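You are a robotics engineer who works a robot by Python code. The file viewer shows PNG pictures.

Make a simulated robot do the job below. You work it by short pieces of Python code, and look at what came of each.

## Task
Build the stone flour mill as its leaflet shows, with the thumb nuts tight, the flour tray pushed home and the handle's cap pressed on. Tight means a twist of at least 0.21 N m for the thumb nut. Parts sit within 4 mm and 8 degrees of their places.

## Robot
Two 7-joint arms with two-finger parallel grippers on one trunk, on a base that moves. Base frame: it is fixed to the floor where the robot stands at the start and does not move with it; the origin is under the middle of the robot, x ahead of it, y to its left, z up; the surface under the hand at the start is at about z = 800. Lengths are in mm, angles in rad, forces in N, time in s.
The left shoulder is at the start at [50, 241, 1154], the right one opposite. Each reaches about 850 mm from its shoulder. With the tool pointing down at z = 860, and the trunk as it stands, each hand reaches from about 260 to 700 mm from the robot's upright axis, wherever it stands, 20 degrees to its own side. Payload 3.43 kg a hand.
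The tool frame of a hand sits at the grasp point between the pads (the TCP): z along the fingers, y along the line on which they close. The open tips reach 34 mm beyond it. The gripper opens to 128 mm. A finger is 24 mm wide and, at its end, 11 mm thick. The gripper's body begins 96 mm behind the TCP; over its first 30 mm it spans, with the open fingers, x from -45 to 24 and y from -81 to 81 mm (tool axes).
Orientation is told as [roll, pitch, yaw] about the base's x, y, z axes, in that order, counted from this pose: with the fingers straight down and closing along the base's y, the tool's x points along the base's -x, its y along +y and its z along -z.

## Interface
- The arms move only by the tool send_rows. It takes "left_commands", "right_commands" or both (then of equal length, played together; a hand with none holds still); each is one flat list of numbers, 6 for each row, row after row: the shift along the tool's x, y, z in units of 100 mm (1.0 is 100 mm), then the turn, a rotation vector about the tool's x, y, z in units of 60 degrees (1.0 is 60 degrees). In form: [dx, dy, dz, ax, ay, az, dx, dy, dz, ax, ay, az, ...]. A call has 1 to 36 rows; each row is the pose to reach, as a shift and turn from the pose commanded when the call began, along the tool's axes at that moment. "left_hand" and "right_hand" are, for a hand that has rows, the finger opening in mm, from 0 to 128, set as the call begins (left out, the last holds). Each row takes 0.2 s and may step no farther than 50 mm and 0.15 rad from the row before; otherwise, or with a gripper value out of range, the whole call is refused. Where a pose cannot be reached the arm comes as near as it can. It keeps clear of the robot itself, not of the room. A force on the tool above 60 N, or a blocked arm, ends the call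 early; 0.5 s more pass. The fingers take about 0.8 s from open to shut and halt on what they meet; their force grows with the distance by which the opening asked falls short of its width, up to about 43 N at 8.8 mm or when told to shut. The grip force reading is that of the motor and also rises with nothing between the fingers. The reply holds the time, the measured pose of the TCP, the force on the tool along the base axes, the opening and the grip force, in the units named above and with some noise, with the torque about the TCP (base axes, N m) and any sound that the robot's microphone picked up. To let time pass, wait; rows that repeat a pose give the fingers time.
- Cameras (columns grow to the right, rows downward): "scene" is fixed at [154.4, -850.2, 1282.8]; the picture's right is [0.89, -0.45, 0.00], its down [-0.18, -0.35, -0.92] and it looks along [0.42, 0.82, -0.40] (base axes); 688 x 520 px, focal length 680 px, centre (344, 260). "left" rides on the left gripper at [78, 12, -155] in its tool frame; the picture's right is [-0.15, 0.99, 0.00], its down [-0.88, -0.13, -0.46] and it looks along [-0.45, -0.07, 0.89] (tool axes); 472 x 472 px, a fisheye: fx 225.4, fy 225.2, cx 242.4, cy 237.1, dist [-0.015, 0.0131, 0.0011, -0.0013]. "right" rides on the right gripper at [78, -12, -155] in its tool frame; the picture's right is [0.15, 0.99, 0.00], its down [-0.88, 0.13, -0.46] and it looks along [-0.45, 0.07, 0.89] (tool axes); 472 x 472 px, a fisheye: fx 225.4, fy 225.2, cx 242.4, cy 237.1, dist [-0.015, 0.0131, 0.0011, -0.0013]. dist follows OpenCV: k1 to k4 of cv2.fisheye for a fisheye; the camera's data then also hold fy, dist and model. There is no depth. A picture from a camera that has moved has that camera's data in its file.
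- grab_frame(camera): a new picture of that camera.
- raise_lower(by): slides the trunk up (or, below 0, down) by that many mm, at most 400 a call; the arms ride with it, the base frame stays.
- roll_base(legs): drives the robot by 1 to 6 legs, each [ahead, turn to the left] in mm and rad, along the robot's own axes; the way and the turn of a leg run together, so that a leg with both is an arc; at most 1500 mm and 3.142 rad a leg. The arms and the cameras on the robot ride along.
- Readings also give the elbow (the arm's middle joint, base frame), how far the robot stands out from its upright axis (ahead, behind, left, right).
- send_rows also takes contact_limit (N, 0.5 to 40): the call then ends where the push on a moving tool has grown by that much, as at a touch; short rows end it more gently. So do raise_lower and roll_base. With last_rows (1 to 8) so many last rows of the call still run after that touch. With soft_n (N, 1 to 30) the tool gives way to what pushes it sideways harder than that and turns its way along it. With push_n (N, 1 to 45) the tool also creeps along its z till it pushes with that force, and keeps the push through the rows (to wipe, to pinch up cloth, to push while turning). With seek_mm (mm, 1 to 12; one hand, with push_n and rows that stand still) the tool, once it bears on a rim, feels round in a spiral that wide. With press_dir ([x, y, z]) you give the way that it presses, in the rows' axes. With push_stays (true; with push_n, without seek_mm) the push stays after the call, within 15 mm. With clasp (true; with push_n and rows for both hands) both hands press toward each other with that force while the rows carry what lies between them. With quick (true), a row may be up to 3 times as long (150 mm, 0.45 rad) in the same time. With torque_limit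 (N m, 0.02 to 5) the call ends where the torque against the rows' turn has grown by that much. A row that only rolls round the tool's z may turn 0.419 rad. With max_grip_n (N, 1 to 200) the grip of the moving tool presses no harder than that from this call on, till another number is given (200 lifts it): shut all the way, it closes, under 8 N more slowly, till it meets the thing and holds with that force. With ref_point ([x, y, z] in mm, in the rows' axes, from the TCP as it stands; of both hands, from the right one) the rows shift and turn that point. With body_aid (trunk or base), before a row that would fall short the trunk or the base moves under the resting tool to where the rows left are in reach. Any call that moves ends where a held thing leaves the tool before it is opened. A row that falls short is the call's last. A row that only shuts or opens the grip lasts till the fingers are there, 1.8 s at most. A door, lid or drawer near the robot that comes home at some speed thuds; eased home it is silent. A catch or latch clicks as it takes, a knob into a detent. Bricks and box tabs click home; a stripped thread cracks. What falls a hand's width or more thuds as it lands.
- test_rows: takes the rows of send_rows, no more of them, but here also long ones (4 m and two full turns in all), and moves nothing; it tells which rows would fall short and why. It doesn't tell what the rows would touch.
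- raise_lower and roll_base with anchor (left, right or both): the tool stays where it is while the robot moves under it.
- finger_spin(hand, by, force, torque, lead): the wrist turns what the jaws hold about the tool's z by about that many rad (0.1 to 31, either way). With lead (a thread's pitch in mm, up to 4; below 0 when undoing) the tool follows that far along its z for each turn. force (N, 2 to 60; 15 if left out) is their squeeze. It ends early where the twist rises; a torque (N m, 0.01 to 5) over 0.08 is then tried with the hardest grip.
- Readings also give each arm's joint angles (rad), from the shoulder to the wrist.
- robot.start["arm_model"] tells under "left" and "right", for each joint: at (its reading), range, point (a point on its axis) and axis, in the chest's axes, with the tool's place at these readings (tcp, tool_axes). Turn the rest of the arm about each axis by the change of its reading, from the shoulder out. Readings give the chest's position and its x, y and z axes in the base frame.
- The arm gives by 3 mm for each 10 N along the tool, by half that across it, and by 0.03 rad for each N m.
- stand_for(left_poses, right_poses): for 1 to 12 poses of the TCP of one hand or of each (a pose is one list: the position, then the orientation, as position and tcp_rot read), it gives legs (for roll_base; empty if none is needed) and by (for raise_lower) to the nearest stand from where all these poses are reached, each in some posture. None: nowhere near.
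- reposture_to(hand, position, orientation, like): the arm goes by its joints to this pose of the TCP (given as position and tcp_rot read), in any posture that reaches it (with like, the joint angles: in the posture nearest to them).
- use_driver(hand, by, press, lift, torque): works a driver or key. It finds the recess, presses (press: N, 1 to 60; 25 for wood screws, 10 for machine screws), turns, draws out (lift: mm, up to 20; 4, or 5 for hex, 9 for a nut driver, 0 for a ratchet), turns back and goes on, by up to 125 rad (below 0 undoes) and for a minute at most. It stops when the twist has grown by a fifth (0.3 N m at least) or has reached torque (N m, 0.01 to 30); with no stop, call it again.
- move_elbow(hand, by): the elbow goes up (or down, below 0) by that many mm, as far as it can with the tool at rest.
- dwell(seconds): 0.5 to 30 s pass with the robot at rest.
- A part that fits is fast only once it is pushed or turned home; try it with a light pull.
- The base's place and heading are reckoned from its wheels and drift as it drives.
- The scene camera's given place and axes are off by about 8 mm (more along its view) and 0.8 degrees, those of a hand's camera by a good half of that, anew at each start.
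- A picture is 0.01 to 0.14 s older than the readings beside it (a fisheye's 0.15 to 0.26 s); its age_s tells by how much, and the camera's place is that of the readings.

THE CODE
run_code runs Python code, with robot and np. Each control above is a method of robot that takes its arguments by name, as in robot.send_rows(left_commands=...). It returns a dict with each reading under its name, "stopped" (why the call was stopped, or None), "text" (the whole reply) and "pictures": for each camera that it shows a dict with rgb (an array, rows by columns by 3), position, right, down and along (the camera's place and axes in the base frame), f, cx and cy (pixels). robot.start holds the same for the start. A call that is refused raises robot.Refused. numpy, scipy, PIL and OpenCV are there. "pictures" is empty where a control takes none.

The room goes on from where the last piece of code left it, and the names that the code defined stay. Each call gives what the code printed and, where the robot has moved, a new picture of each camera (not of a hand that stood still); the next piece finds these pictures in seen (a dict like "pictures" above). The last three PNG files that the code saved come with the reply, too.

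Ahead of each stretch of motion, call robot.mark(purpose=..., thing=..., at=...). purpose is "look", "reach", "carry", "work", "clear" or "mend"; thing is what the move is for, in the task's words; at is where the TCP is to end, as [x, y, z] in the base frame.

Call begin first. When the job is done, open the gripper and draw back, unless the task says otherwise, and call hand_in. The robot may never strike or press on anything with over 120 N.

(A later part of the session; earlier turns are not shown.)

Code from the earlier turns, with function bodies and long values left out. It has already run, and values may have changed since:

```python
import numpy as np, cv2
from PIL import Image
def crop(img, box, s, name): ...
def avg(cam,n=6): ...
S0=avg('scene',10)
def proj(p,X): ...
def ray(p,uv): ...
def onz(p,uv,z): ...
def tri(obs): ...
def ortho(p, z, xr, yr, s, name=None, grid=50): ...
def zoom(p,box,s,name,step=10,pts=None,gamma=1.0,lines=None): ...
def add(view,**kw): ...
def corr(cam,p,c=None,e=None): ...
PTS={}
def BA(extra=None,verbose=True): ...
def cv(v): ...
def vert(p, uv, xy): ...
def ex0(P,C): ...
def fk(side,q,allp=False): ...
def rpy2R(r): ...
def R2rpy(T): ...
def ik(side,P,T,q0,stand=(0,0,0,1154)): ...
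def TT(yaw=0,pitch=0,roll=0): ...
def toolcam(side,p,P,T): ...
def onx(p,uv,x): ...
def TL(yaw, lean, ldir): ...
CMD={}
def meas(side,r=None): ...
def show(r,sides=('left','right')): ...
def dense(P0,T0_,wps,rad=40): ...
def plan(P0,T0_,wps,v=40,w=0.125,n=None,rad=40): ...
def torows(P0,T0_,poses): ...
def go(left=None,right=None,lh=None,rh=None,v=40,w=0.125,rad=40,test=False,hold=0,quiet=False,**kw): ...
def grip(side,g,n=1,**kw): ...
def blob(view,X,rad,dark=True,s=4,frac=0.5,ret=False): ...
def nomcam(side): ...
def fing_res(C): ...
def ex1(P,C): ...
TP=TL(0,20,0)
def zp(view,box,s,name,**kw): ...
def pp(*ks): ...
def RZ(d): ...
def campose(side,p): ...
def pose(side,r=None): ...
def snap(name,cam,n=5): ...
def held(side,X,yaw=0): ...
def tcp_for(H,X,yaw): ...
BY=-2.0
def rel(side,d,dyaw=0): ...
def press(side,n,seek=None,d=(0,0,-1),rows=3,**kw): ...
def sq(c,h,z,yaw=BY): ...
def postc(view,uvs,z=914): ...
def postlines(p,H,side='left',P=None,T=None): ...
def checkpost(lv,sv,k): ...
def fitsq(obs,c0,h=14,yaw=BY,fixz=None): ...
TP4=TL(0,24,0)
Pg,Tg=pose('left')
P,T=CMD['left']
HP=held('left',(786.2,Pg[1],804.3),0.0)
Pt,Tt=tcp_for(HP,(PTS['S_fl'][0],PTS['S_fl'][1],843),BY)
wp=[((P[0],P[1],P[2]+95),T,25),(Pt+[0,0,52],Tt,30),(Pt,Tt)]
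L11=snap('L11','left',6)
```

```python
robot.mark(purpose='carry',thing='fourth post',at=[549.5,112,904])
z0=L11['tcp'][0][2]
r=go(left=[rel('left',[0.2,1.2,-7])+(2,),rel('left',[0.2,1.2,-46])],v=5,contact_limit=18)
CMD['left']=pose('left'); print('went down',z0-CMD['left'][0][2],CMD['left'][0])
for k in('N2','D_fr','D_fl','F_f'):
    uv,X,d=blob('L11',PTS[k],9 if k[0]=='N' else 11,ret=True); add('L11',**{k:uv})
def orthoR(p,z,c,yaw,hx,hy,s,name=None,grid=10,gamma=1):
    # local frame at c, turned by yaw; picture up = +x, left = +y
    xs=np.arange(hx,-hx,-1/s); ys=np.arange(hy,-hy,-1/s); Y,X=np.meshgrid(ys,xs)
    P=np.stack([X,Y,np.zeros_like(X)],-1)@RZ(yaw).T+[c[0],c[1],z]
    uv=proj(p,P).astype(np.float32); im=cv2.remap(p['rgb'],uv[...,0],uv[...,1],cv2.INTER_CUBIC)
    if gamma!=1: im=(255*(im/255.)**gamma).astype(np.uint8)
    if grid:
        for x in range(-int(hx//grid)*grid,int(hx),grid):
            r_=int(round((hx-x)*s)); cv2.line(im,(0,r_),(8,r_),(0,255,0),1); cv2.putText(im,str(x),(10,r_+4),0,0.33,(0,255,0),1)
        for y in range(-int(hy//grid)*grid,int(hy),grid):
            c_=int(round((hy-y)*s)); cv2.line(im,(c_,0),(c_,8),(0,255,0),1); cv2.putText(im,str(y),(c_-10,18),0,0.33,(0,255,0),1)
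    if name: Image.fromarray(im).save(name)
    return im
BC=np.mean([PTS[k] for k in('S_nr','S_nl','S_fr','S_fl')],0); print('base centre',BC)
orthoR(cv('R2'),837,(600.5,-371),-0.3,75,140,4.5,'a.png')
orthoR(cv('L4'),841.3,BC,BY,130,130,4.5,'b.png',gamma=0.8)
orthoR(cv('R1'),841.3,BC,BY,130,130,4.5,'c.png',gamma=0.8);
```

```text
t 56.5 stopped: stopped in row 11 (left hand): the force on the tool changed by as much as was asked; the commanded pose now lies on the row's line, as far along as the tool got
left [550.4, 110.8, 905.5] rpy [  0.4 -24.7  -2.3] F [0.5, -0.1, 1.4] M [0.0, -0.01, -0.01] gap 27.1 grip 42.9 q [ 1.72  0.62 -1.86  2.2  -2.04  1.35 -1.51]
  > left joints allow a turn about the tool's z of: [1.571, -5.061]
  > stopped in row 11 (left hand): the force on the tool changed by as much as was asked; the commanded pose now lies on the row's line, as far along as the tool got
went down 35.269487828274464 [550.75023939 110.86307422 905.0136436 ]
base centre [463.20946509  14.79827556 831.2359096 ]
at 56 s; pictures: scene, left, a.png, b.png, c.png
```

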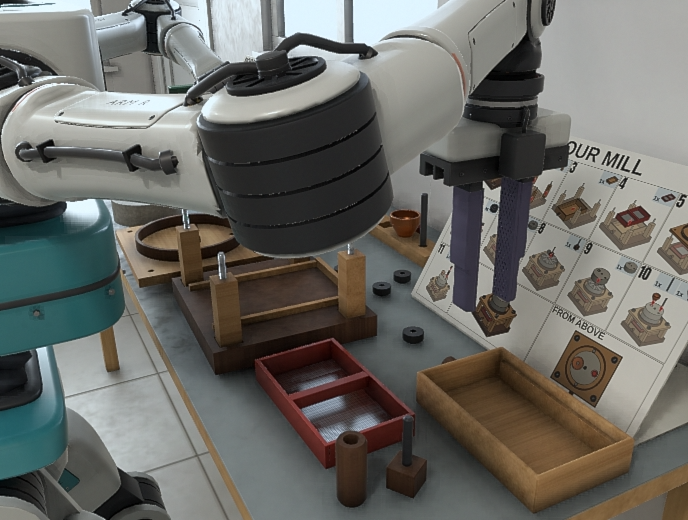

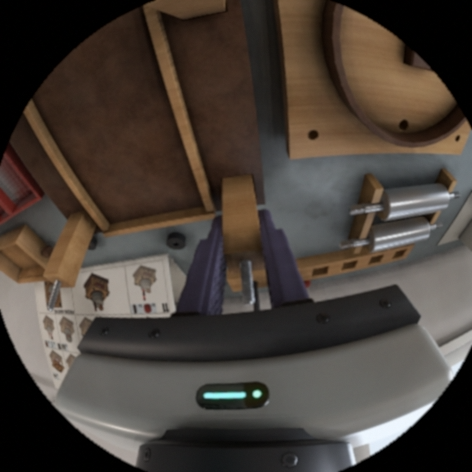

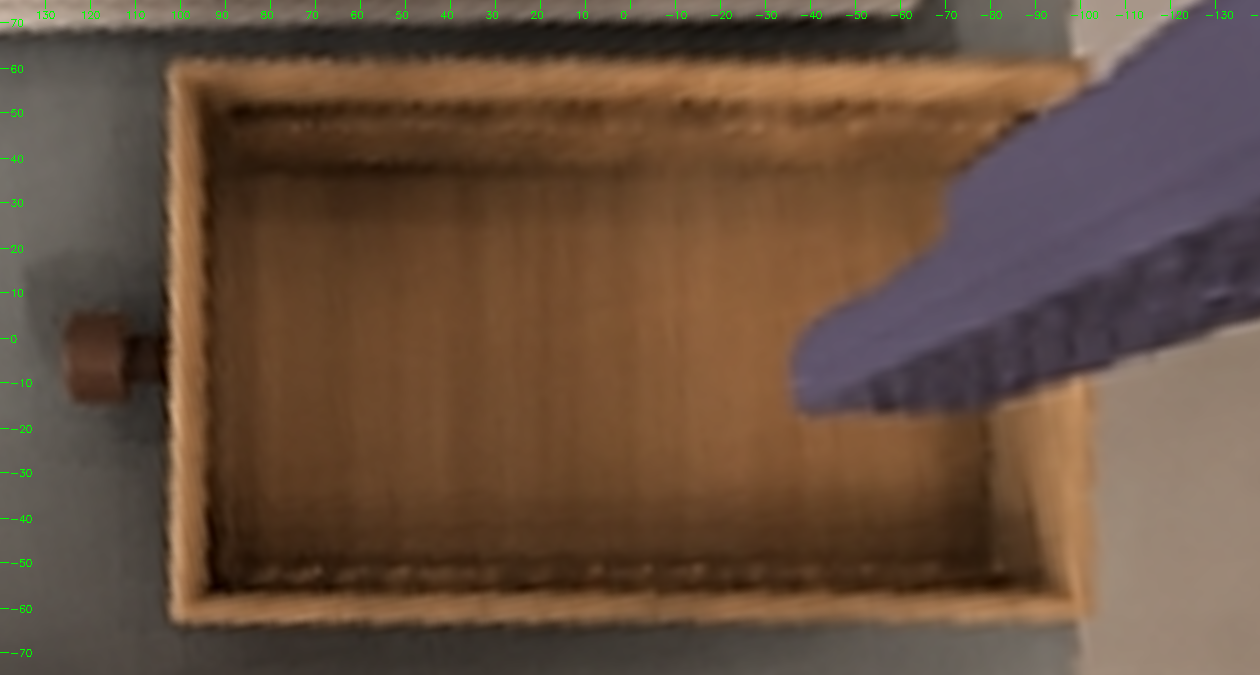

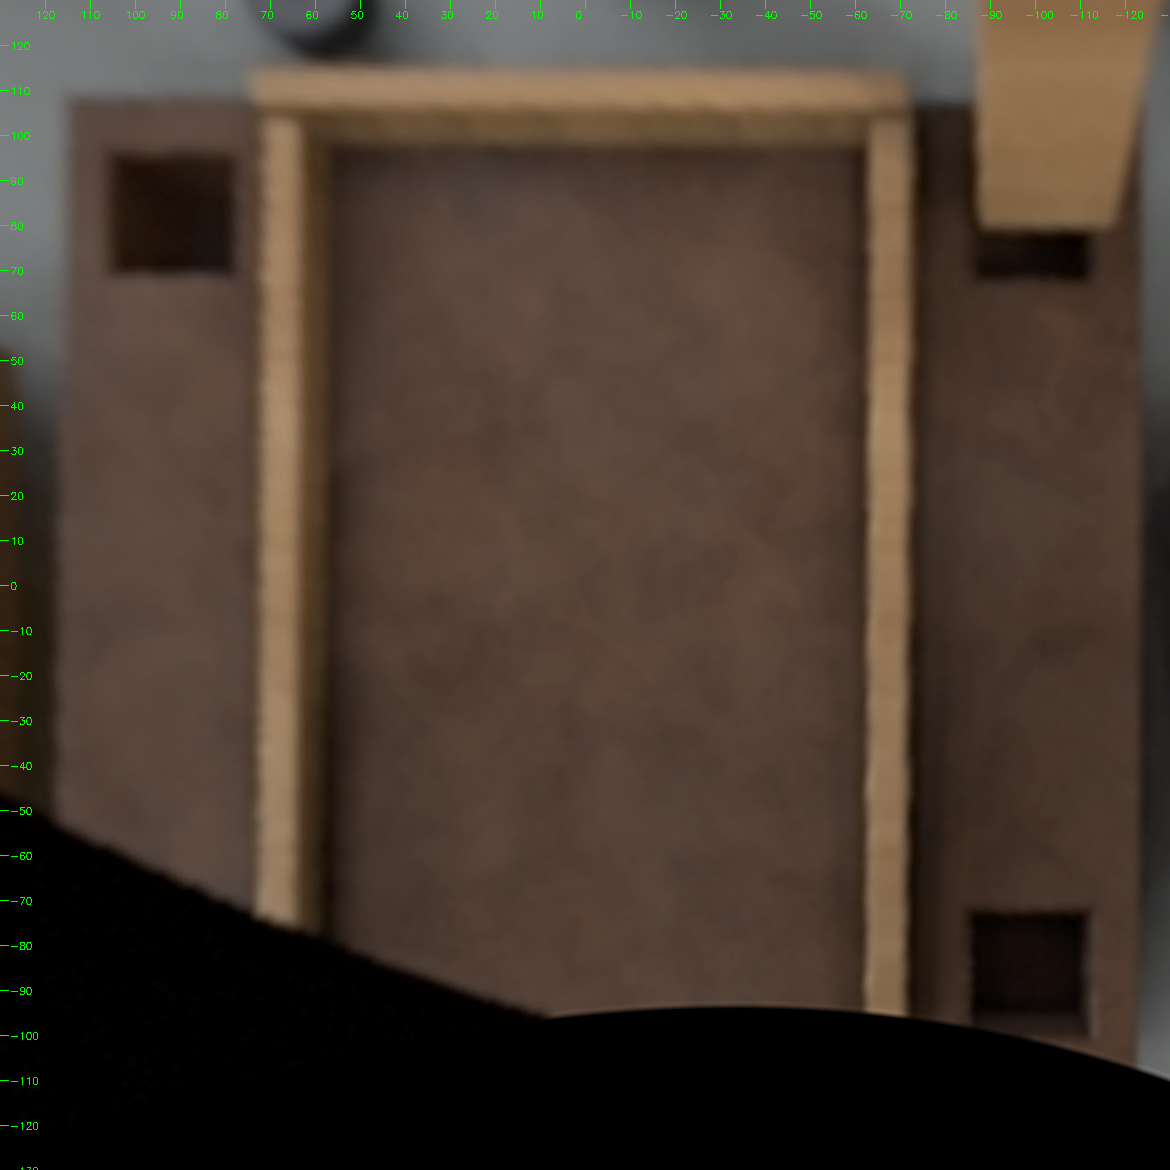

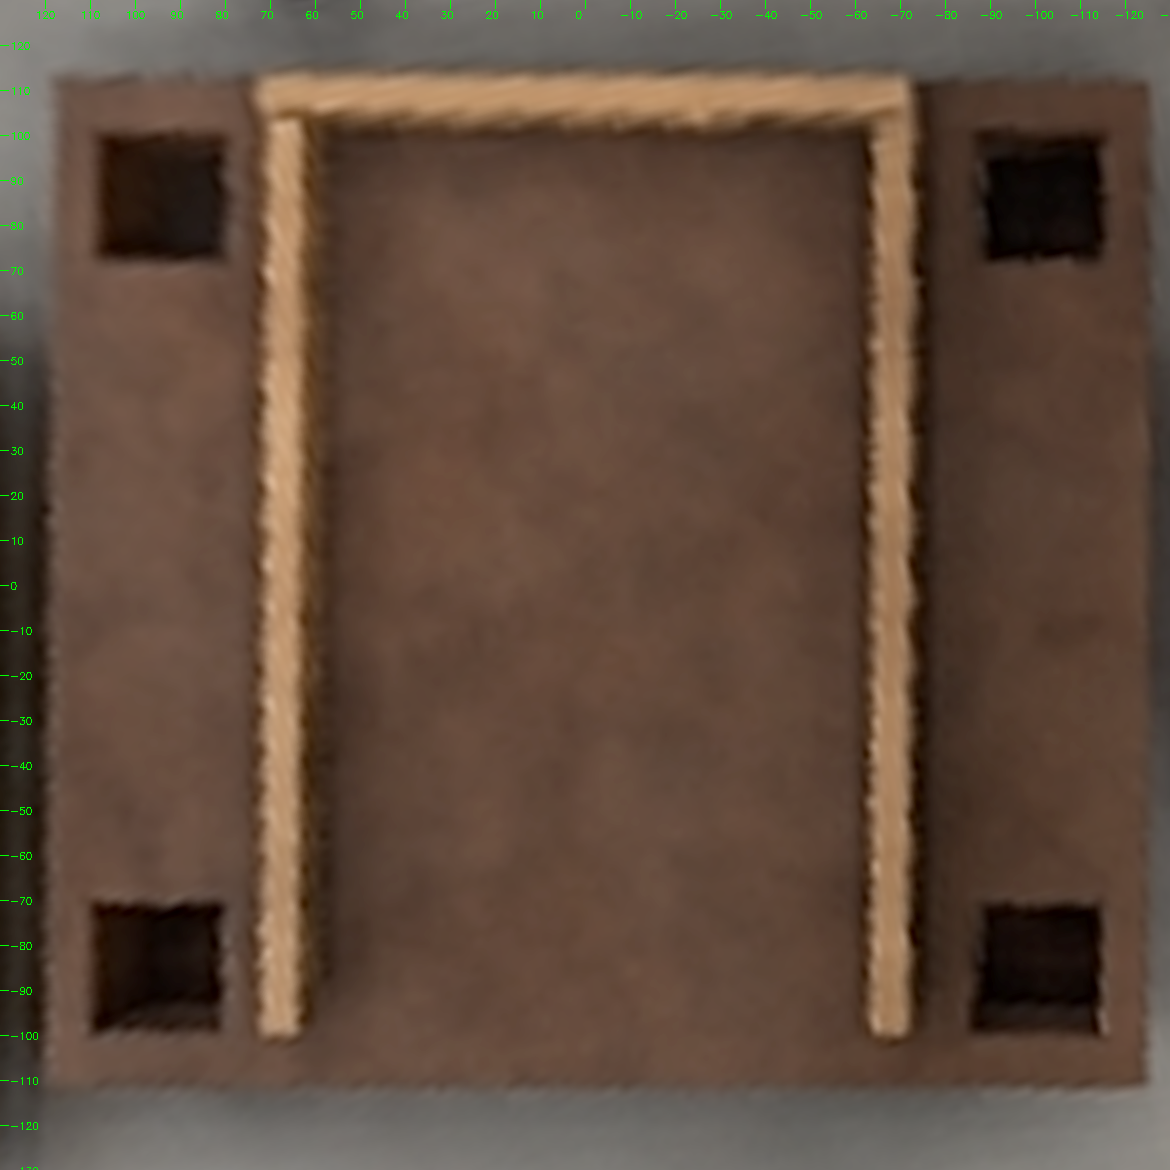

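```python
robot.mark(purpose='clear',thing='fourth post',at=[545,111,1012])
r=grip('left',44)
CMD['left']=pose('left'); P,T=CMD['left']
DC=np.mean([PTS[k] for k in('D_nr','D_nl','D_fr','D_fl')],0); print(DC)
CMD['right']=pose('right'); print(CMD['right'][0])
Lw=[((P[0]-10,P[1],1018),T,25),((DC[0]+8,DC[1]-10,1005),TT(-1.5),30),((DC[0],DC[1],950),TT(-1.5))]
Rw=[((543.3,-367,900),TT(-90)),((543.3,-367,845),TT(-90))]
go(left=Lw,right=Rw,test=True)
robot.mark(purpose='reach',thing='flour tray',at=[543,-367,845])
go(left=Lw,right=Rw,rh=34)
R3=snap('R3','right',5); L12=snap('L12','left',6)
zp('R3',(130,0,400,320),4,'a.png',gamma=0.8); zp('L12',(60,0,472,320),3.2,'b.png',gamma=0.8);
```

```text
t 57.1 stopped: None
left [549.9, 113.2, 903.3] rpy [  0.  -24.2  -1.8] F [-0.7, 0.1, -0.4] M [-0.03, -0.04, 0.02] gap 44.3 grip 0.0 q [ 1.71  0.63 -1.86  2.2  -2.03  1.34 -1.52]
  > left joints allow a turn about the tool's z of: [1.571, -5.061]
[422.3169913  289.45486887 830.68415682]
[ 545.2709569  -372.2968567  1010.64210793]
11 rows; every row is in reach
left err [-2.9 -0.6  0.5] [ 0.11 -0.06 -0.33]
right err [-0.4  1.8  0.2] [ 0.06 -0.17 -0.01]
t 59.7 stopped: None
left [419.4, 288.9, 950.5] rpy [ 0.1 -0.1 -1.8] F [0.2, 0.2, -0.4] M [-0.03, 0.0, 0.02] gap 44.3 grip 0.0 q [ 1.84  1.35 -1.73  2.4  -1.46  1.6  -2.13]
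right [542.9, -365.2, 845.2] rpy [  0.2   0.1 -90. ] F [-0.4, -0.4, 0.4] M [-0.03, -0.03, -0.01] gap 34.3 grip 0.0 q [ 1.51  1.21 -1.75  1.84 -1.66  1.35 -0.94]
  > left joints allow a turn about the tool's z of: [0.873, -5.061]
  > right joints allow a turn about the tool's z of: [3.84, -1.92]
at 60 s; pictures: scene, right, left, a.png, b.png
```

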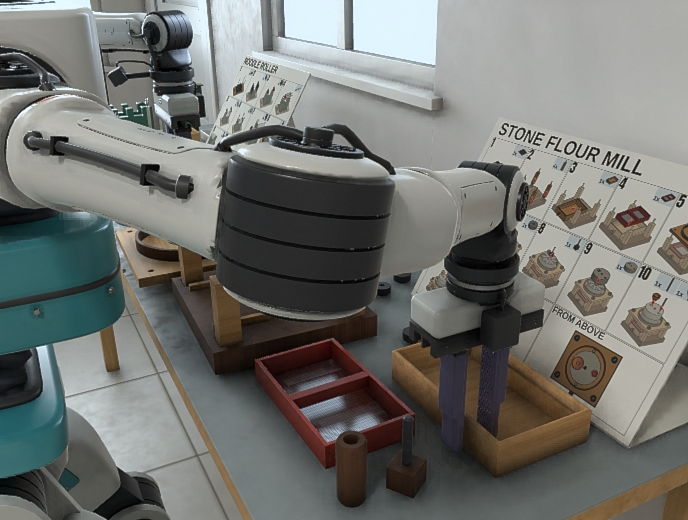

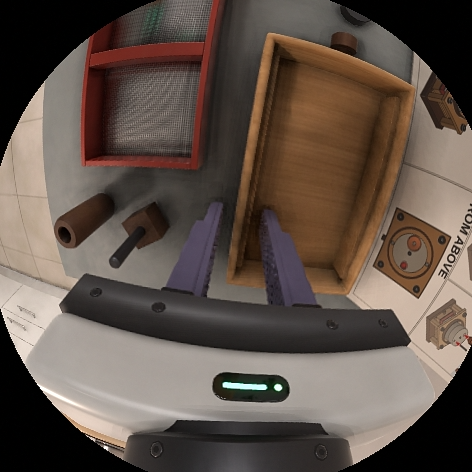

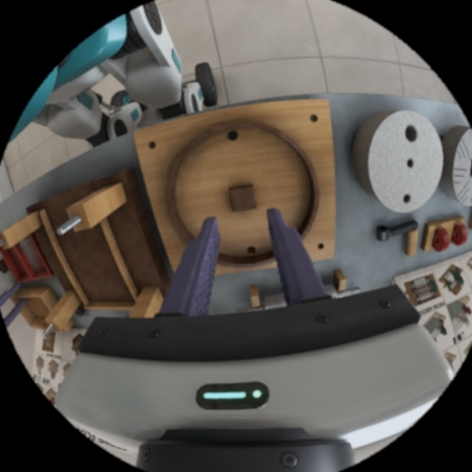

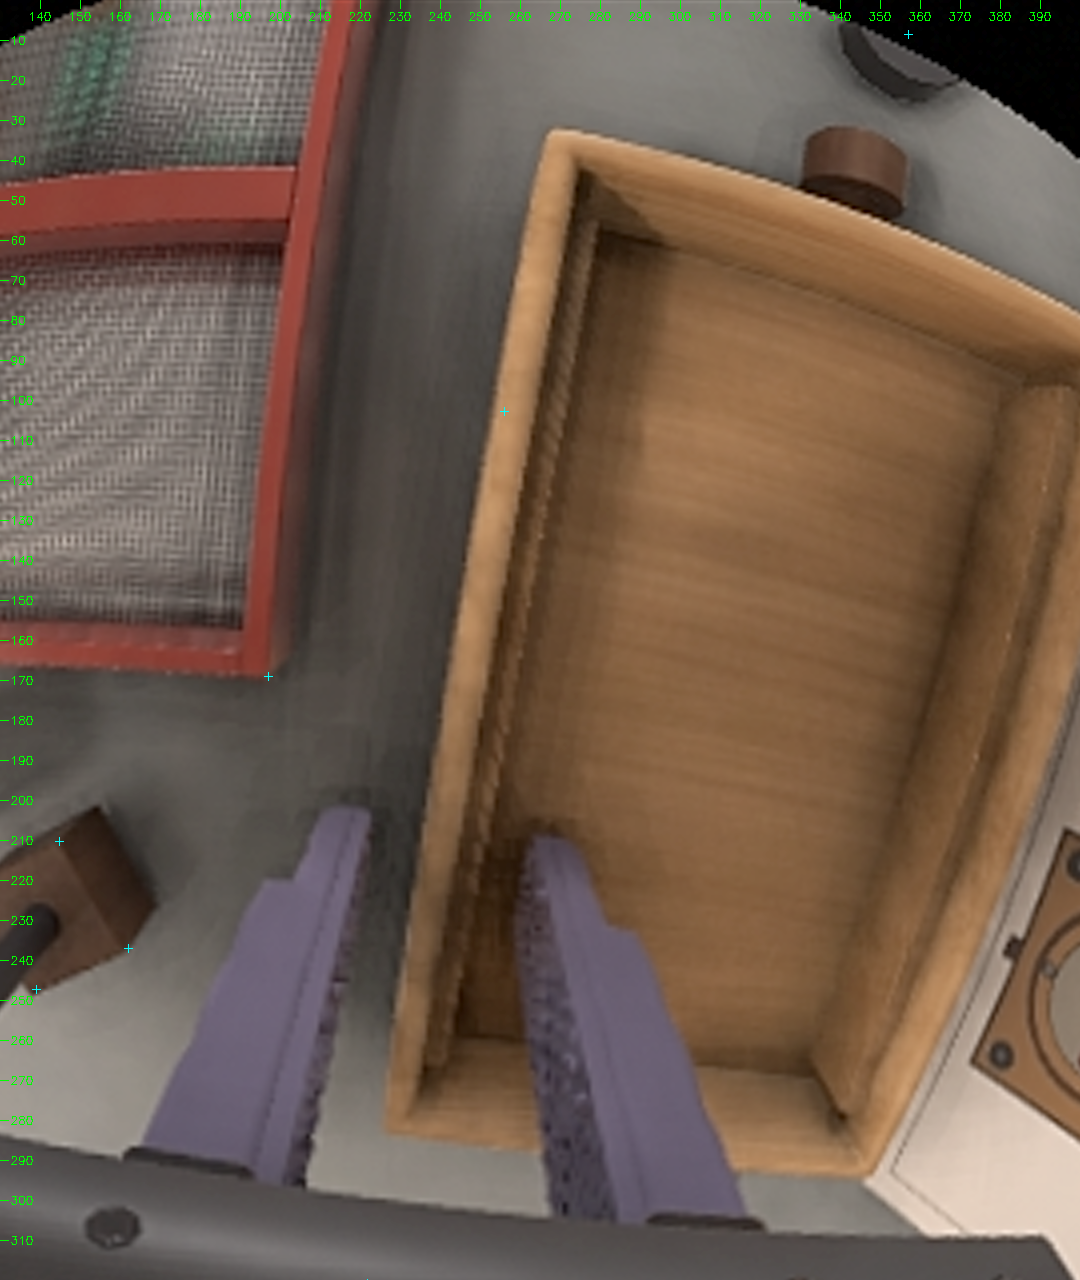

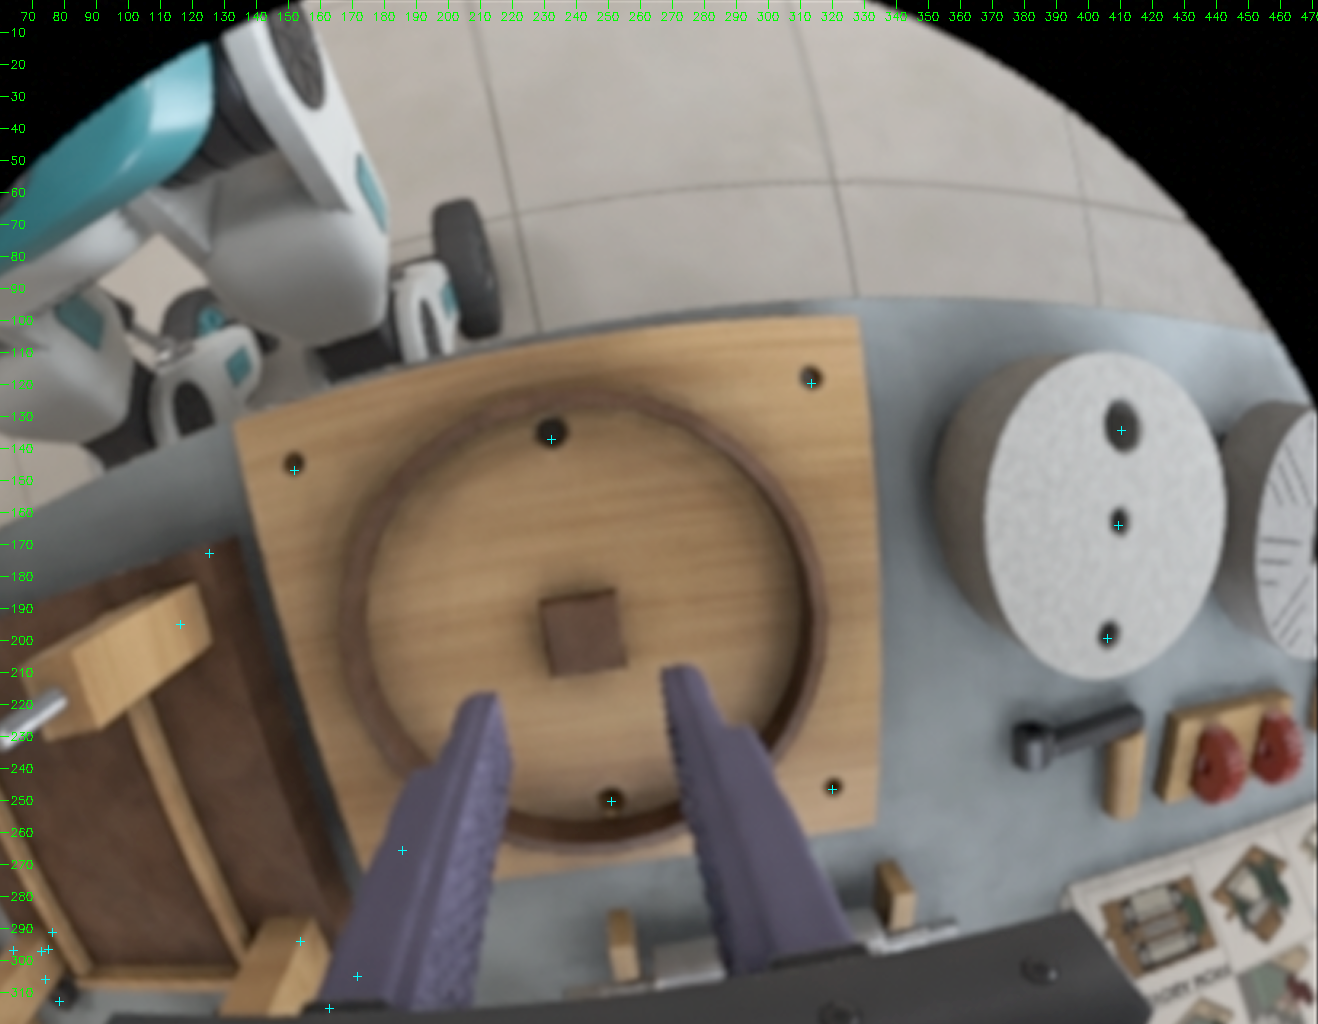

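```python
S12=snap('S12','scene',6); r3=cv('R3'); s12=cv('S12')
c=np.array([onz(r3,uv,837) for uv in[(267.2,32.3),(226,283),(347.8,295)]]); print(c, R3['tcp'][0])
zoom(S12,(330,300,660,520),4,'a.png',gamma=0.8)
orthoR(r3,837,(600,-320),0,90,140,4.5,'b.png')
d=np.abs(S12['rgb'].astype(int)-S0['rgb']).max(2); Image.fromarray(np.clip(d*4,0,255).astype(np.uint8)).resize((1376,1040)).save('c.png')
```

```text
[[ 537.81567627 -213.42074578  837.        ]
 [ 537.5702219  -419.73896707  837.        ]
 [ 663.33734187 -421.42684898  837.        ]] [ 543.151399   -365.75785135  845.18637252]
at 60 s; pictures: a.png, b.png, c.png
```

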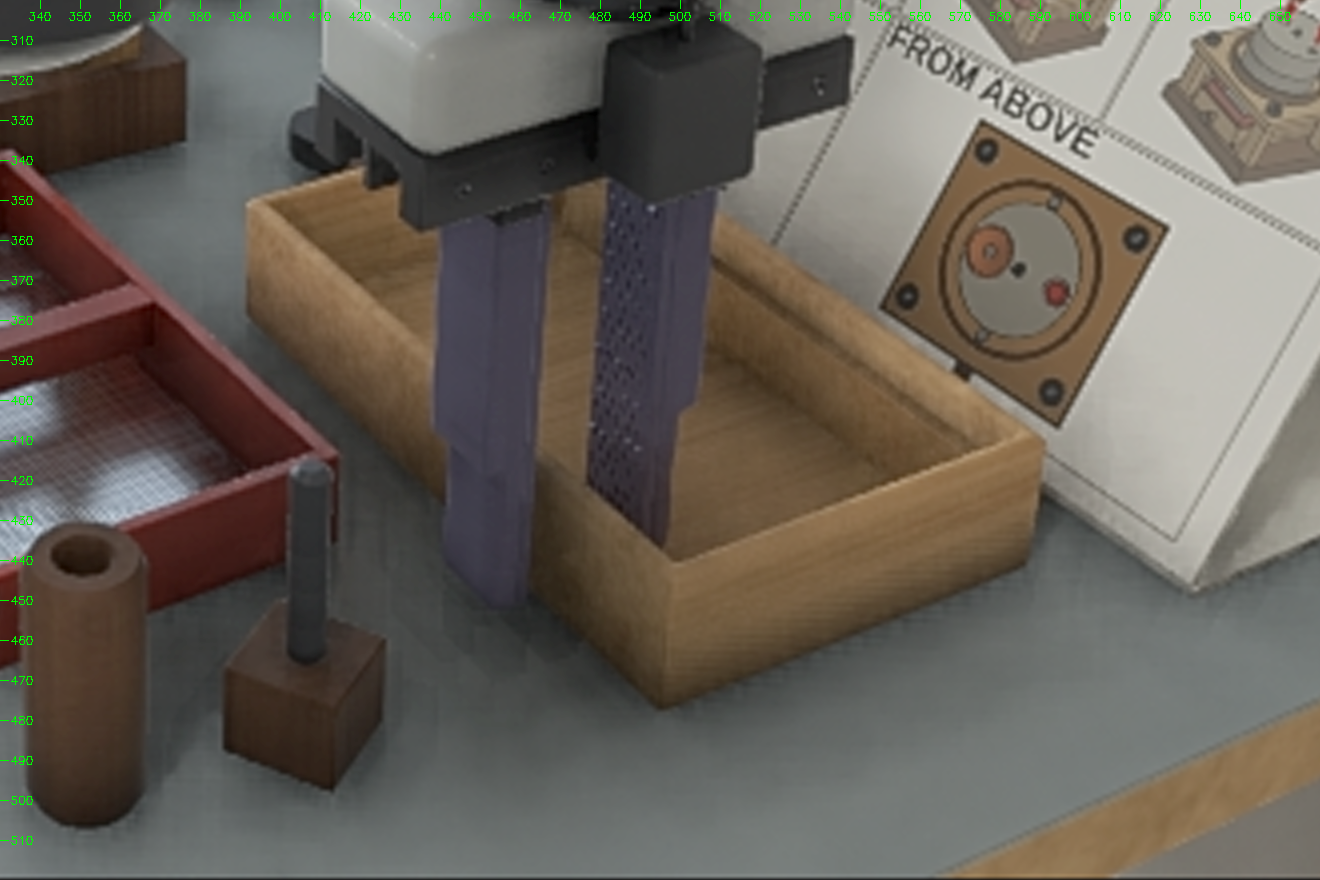

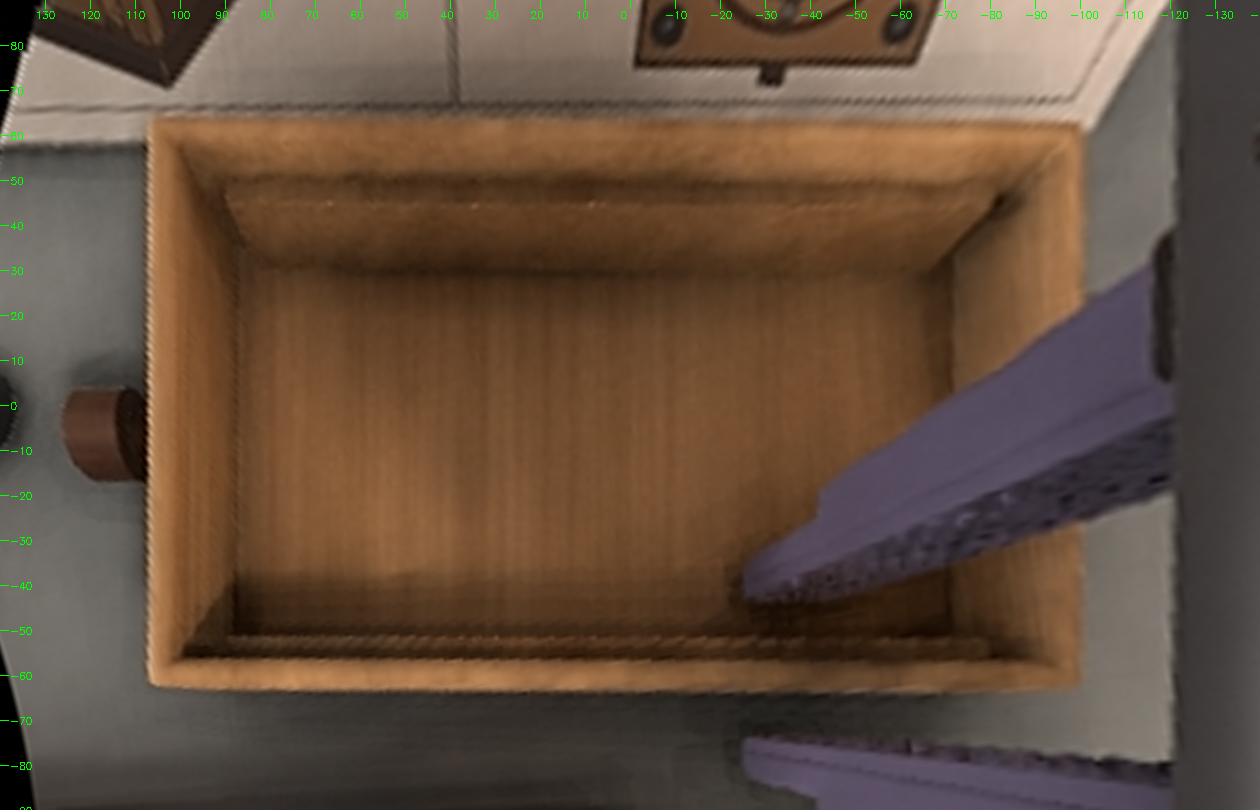

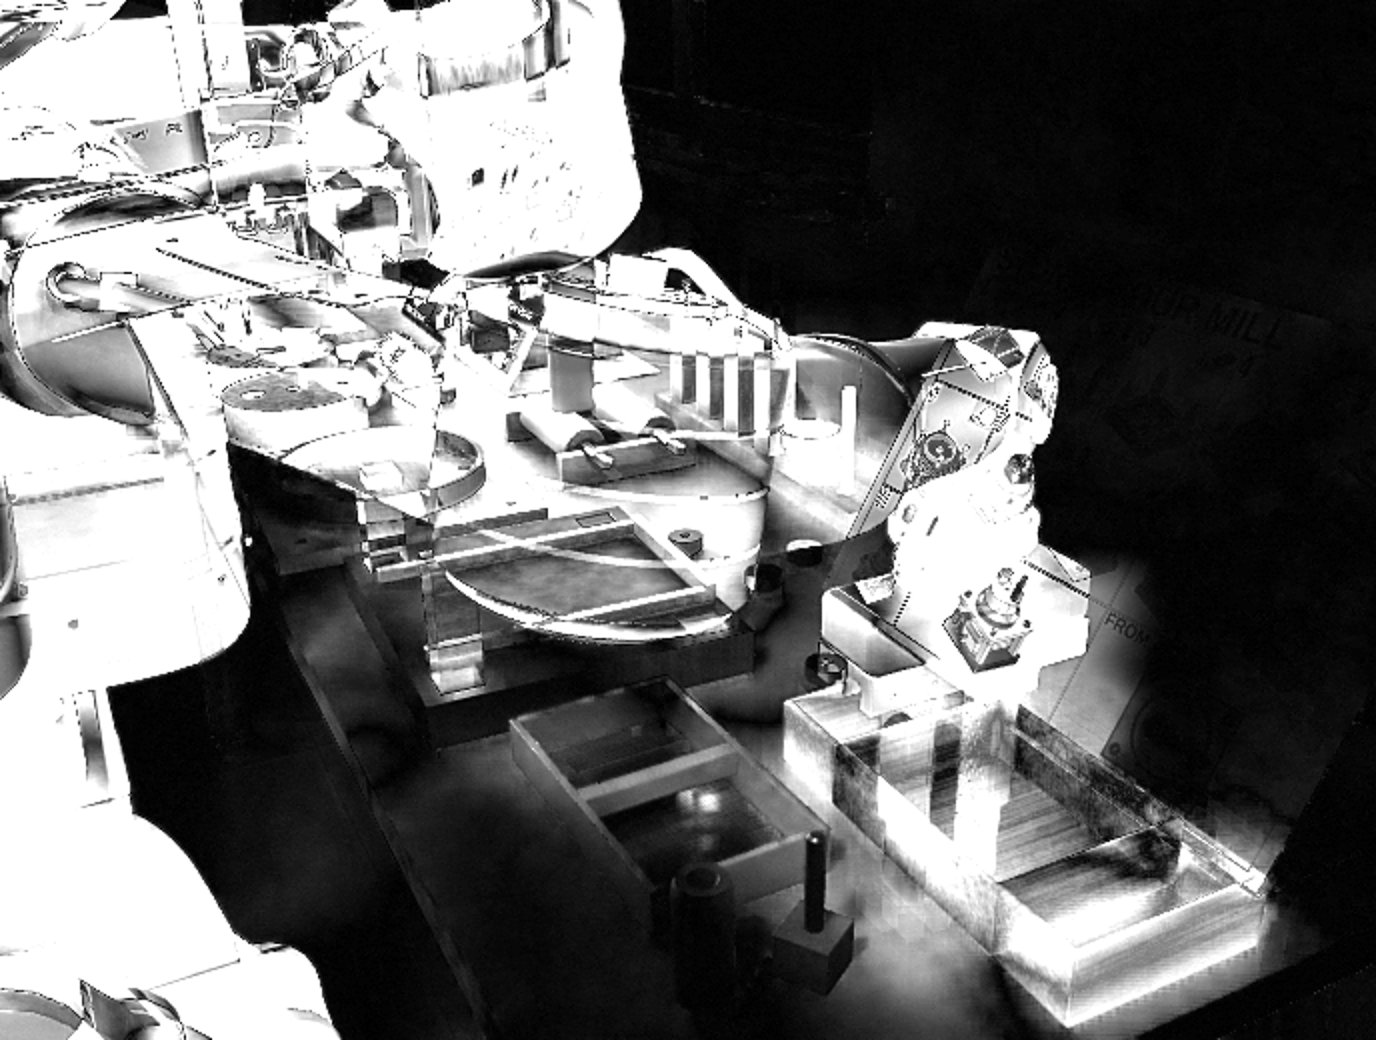

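```python
CMD['right']=R3['tcp']
robot.mark(purpose='mend',thing='flour tray',at=[542.6,-313.5,845])
go(right=[((542.6,-313.5,845.5),TT(-90.3))],v=25)
R4=snap('R4','right',5)
robot.mark(purpose='reach',thing='flour tray',at=[542.6,-313.5,845])
r=grip('right',0)
R5=snap('R5','right',5); print(R5['tcp'][0],np.degrees(R2rpy(R5['tcp'][1])))
orthoR(cv('R5'),839,(600,-317),0,90,140,4.5,'b.png');
```

```text
right err [ 0.2 -0.5  1.1] [0.06 0.23 0.  ]
t 60.8 stopped: None
right [542.8, -314.0, 846.6] rpy [ -0.2   0.1 -90.3] F [-0.8, -0.1, 0.8] M [0.01, 0.0, -0.01] gap 34.3 grip 0.0 q [ 1.5   1.11 -1.73  1.89 -1.67  1.37 -0.77]
  > right joints allow a turn about the tool's z of: [3.665, -2.094]
t 61.6 stopped: None
right [542.9, -313.9, 846.9] rpy [ -0.1   0.2 -90.2] F [0.0, 0.1, -0.5] M [-0.02, -0.13, 0.07] gap 11.5 grip 42.9 q [ 1.5   1.11 -1.73  1.89 -1.67  1.37 -0.77]
  > right joints allow a turn about the tool's z of: [3.665, -2.094]
[ 543.24765632 -313.59231075  846.46942787] [ -0.09605747   0.17424624 -90.29149813]
at 62 s; pictures: scene, right, b.png
```

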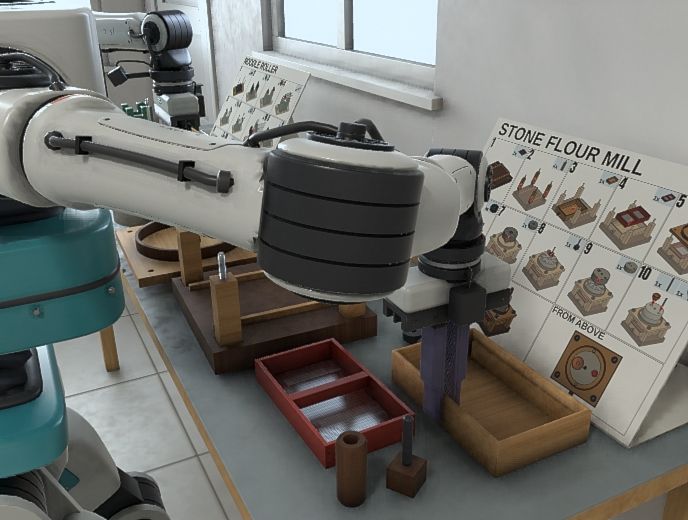

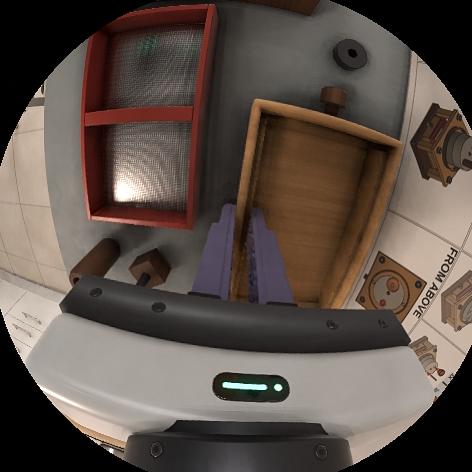

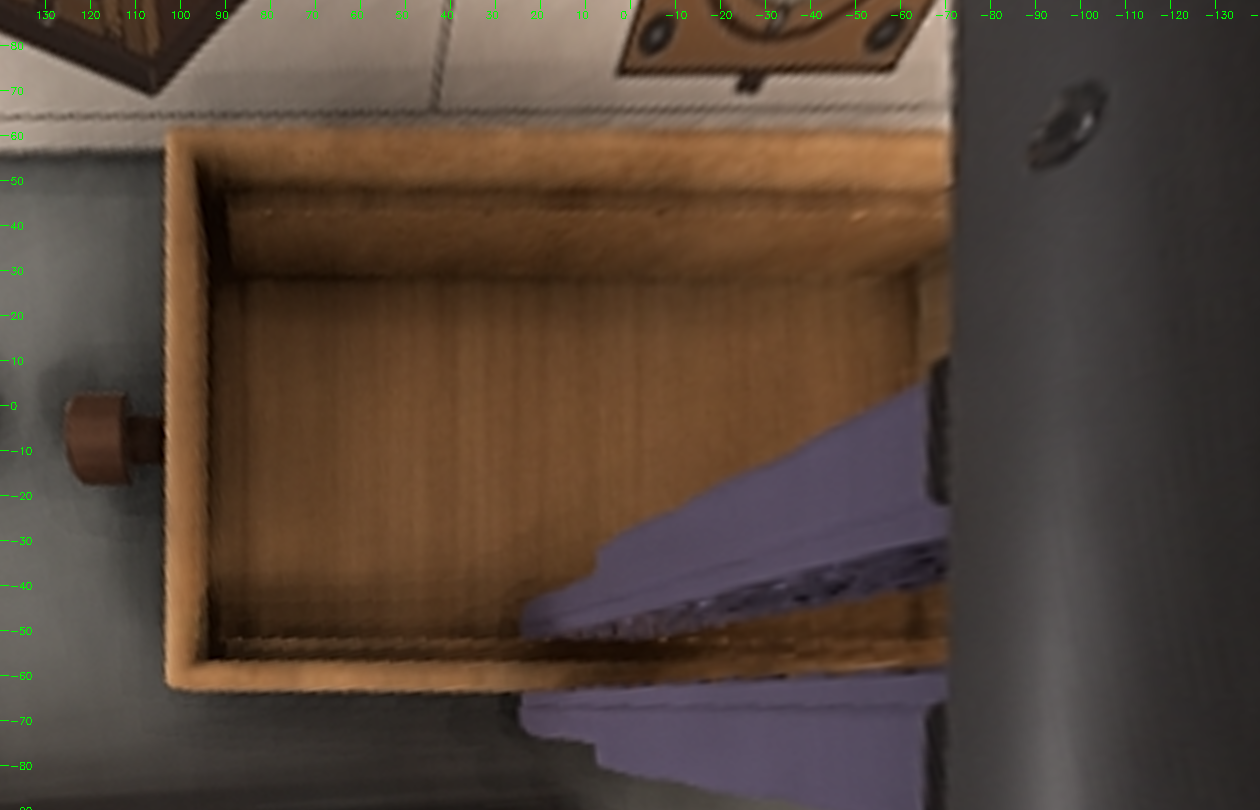

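```python
CMD['right']=R5['tcp']; P,T=CMD['right']
HT=held('right',(599.3,-316,796),-0.3)
def bl(x,y,z): return np.array([BC[0],BC[1],0])+RZ(BY)@[x,y,0]+[0,0,z]
Pt,Tt=tcp_for(HT,bl(-22,0,856),BY+90)
wp=[((P[0]-5,P[1],1035),T,50),((Pt[0]+15,Pt[1]-40,1035),RZ(-8)@Tt,30),((Pt[0],Pt[1],1010),Tt,15),(Pt,Tt)]
print(Pt); go(right=wp,test=True)
robot.mark(purpose='carry',thing='flour tray',at=list(Pt-[0,0,25]))
go(right=wp)
R6=snap('R6','right',6); S13=snap('S13','scene',4)
orthoR(cv('R6'),898,BC,BY,150,130,4,'a.png',gamma=0.8);orthoR(cv('R6'),841.3,BC,BY,150,130,4,'b.png',gamma=0.8);
```

```text
[437.15337485 -40.39018122 906.46942787]
21 rows; every row is in reach
right err [-0.2  0.7 -3.2] [-0.07  0.06 -0.3 ]
t 66.3 stopped: None
right [437.0, -39.7, 903.3] rpy [-0.2  0.2 -2.3] F [-0.8, -0.3, -1.7] M [-0.08, 0.01, 0.01] gap 11.1 grip 42.4 q [ 1.57  0.38 -1.64  2.1  -1.6   1.51 -1.38]
  > right joints allow a turn about the tool's z of: [4.363, -1.571]
at 66 s; pictures: scene, right, a.png, b.png
```

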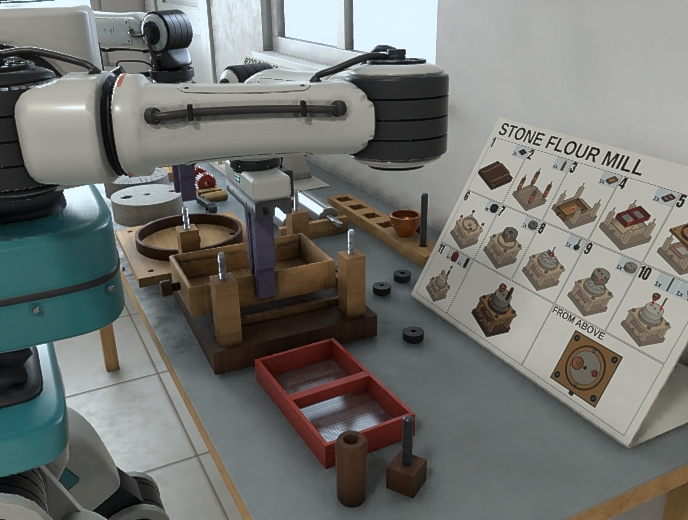

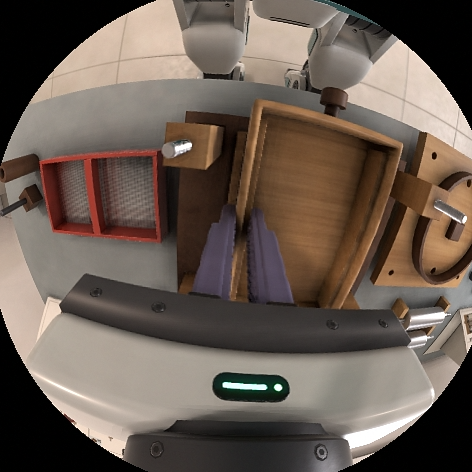

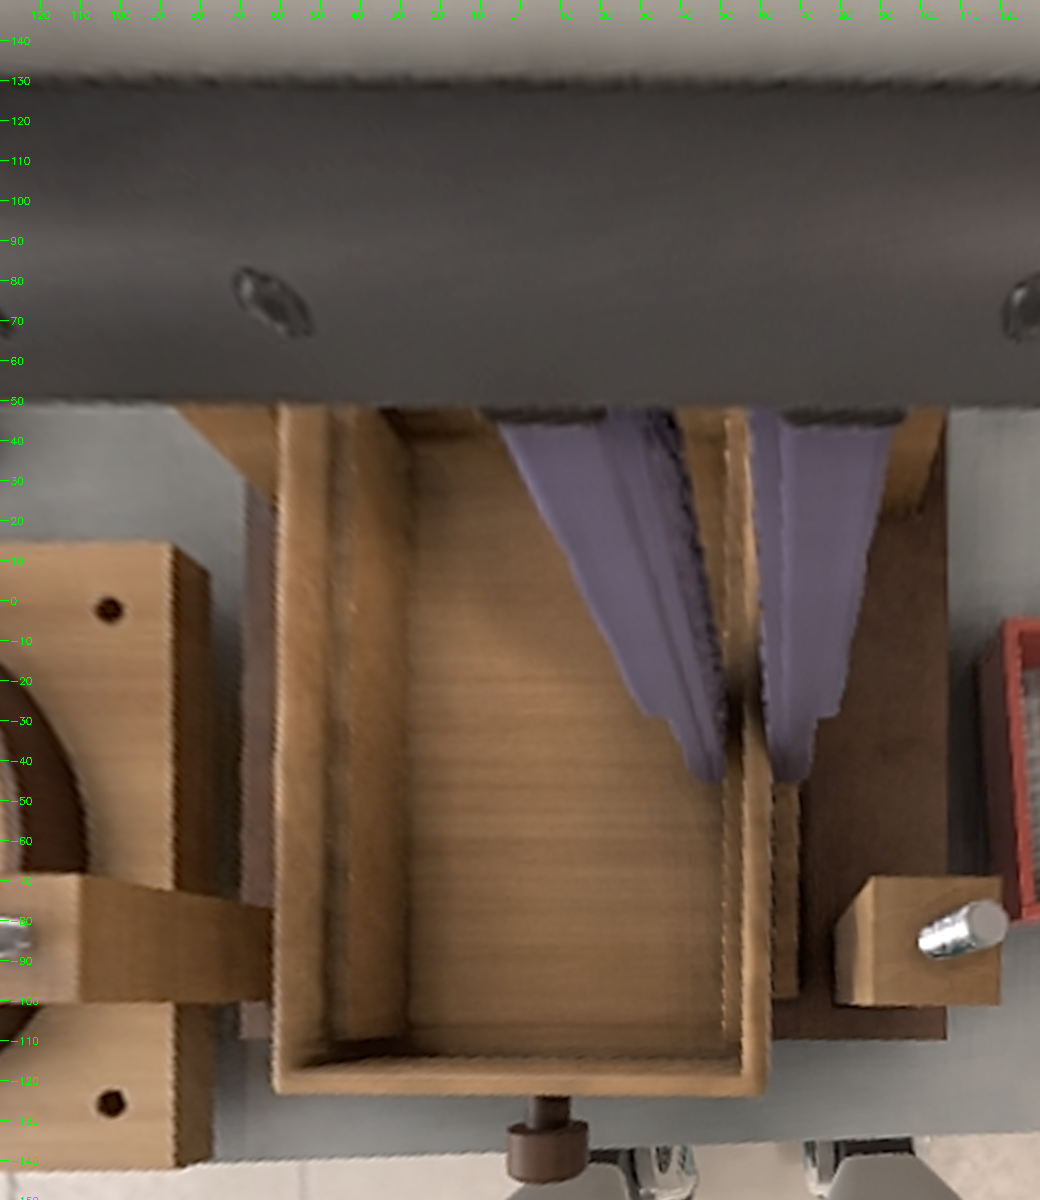

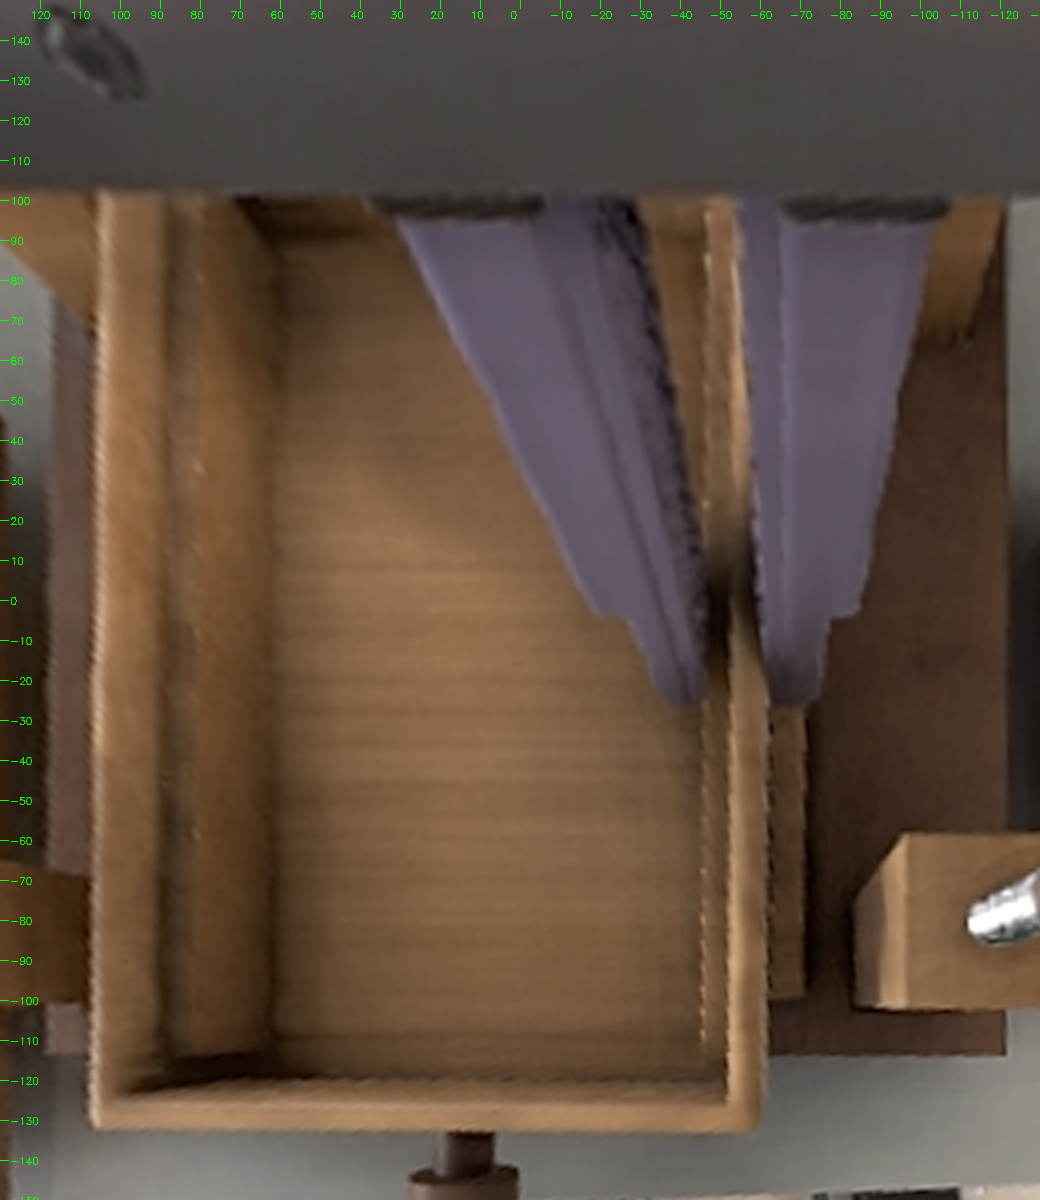

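```python
robot.mark(purpose='carry',thing='flour tray',at=[437.5,-38.5,882])
z0=R6['tcp'][0][2]
r=go(right=[rel('right',[0.4,1.2,-6],0.5)+(2,),rel('right',[0.4,1.2,-27],0.5)],v=3.5,contact_limit=5)
CMD['right']=pose('right'); print('went down',z0-CMD['right'][0][2],CMD['right'][0])
R7=snap('R7','right',5)
orthoR(cv('R7'),874,BC,BY,150,130,4,'a.png',gamma=0.8);
```

```text
t 68.1 stopped: stopped in row 7 (right hand): the force on the tool changed by as much as was asked; the commanded pose now lies on the row's line, as far along as the tool got
right [437.8, -38.2, 890.0] rpy [-0.1  0.1 -1.7] F [0.2, -0.9, -0.2] M [0.14, -0.01, -0.01] gap 11.1 grip 42.1 q [ 1.55  0.38 -1.66  2.1  -1.64  1.49 -1.39]
  > right joints allow a turn about the tool's z of: [4.363, -1.571]
  > stopped in row 7 (right hand): the force on the tool changed by as much as was asked; the commanded pose now lies on the row's line, as far along as the tool got
went down 13.109147981978936 [438.05911004 -38.8378813  890.92966891]
at 68 s; pictures: scene, right, a.png
```

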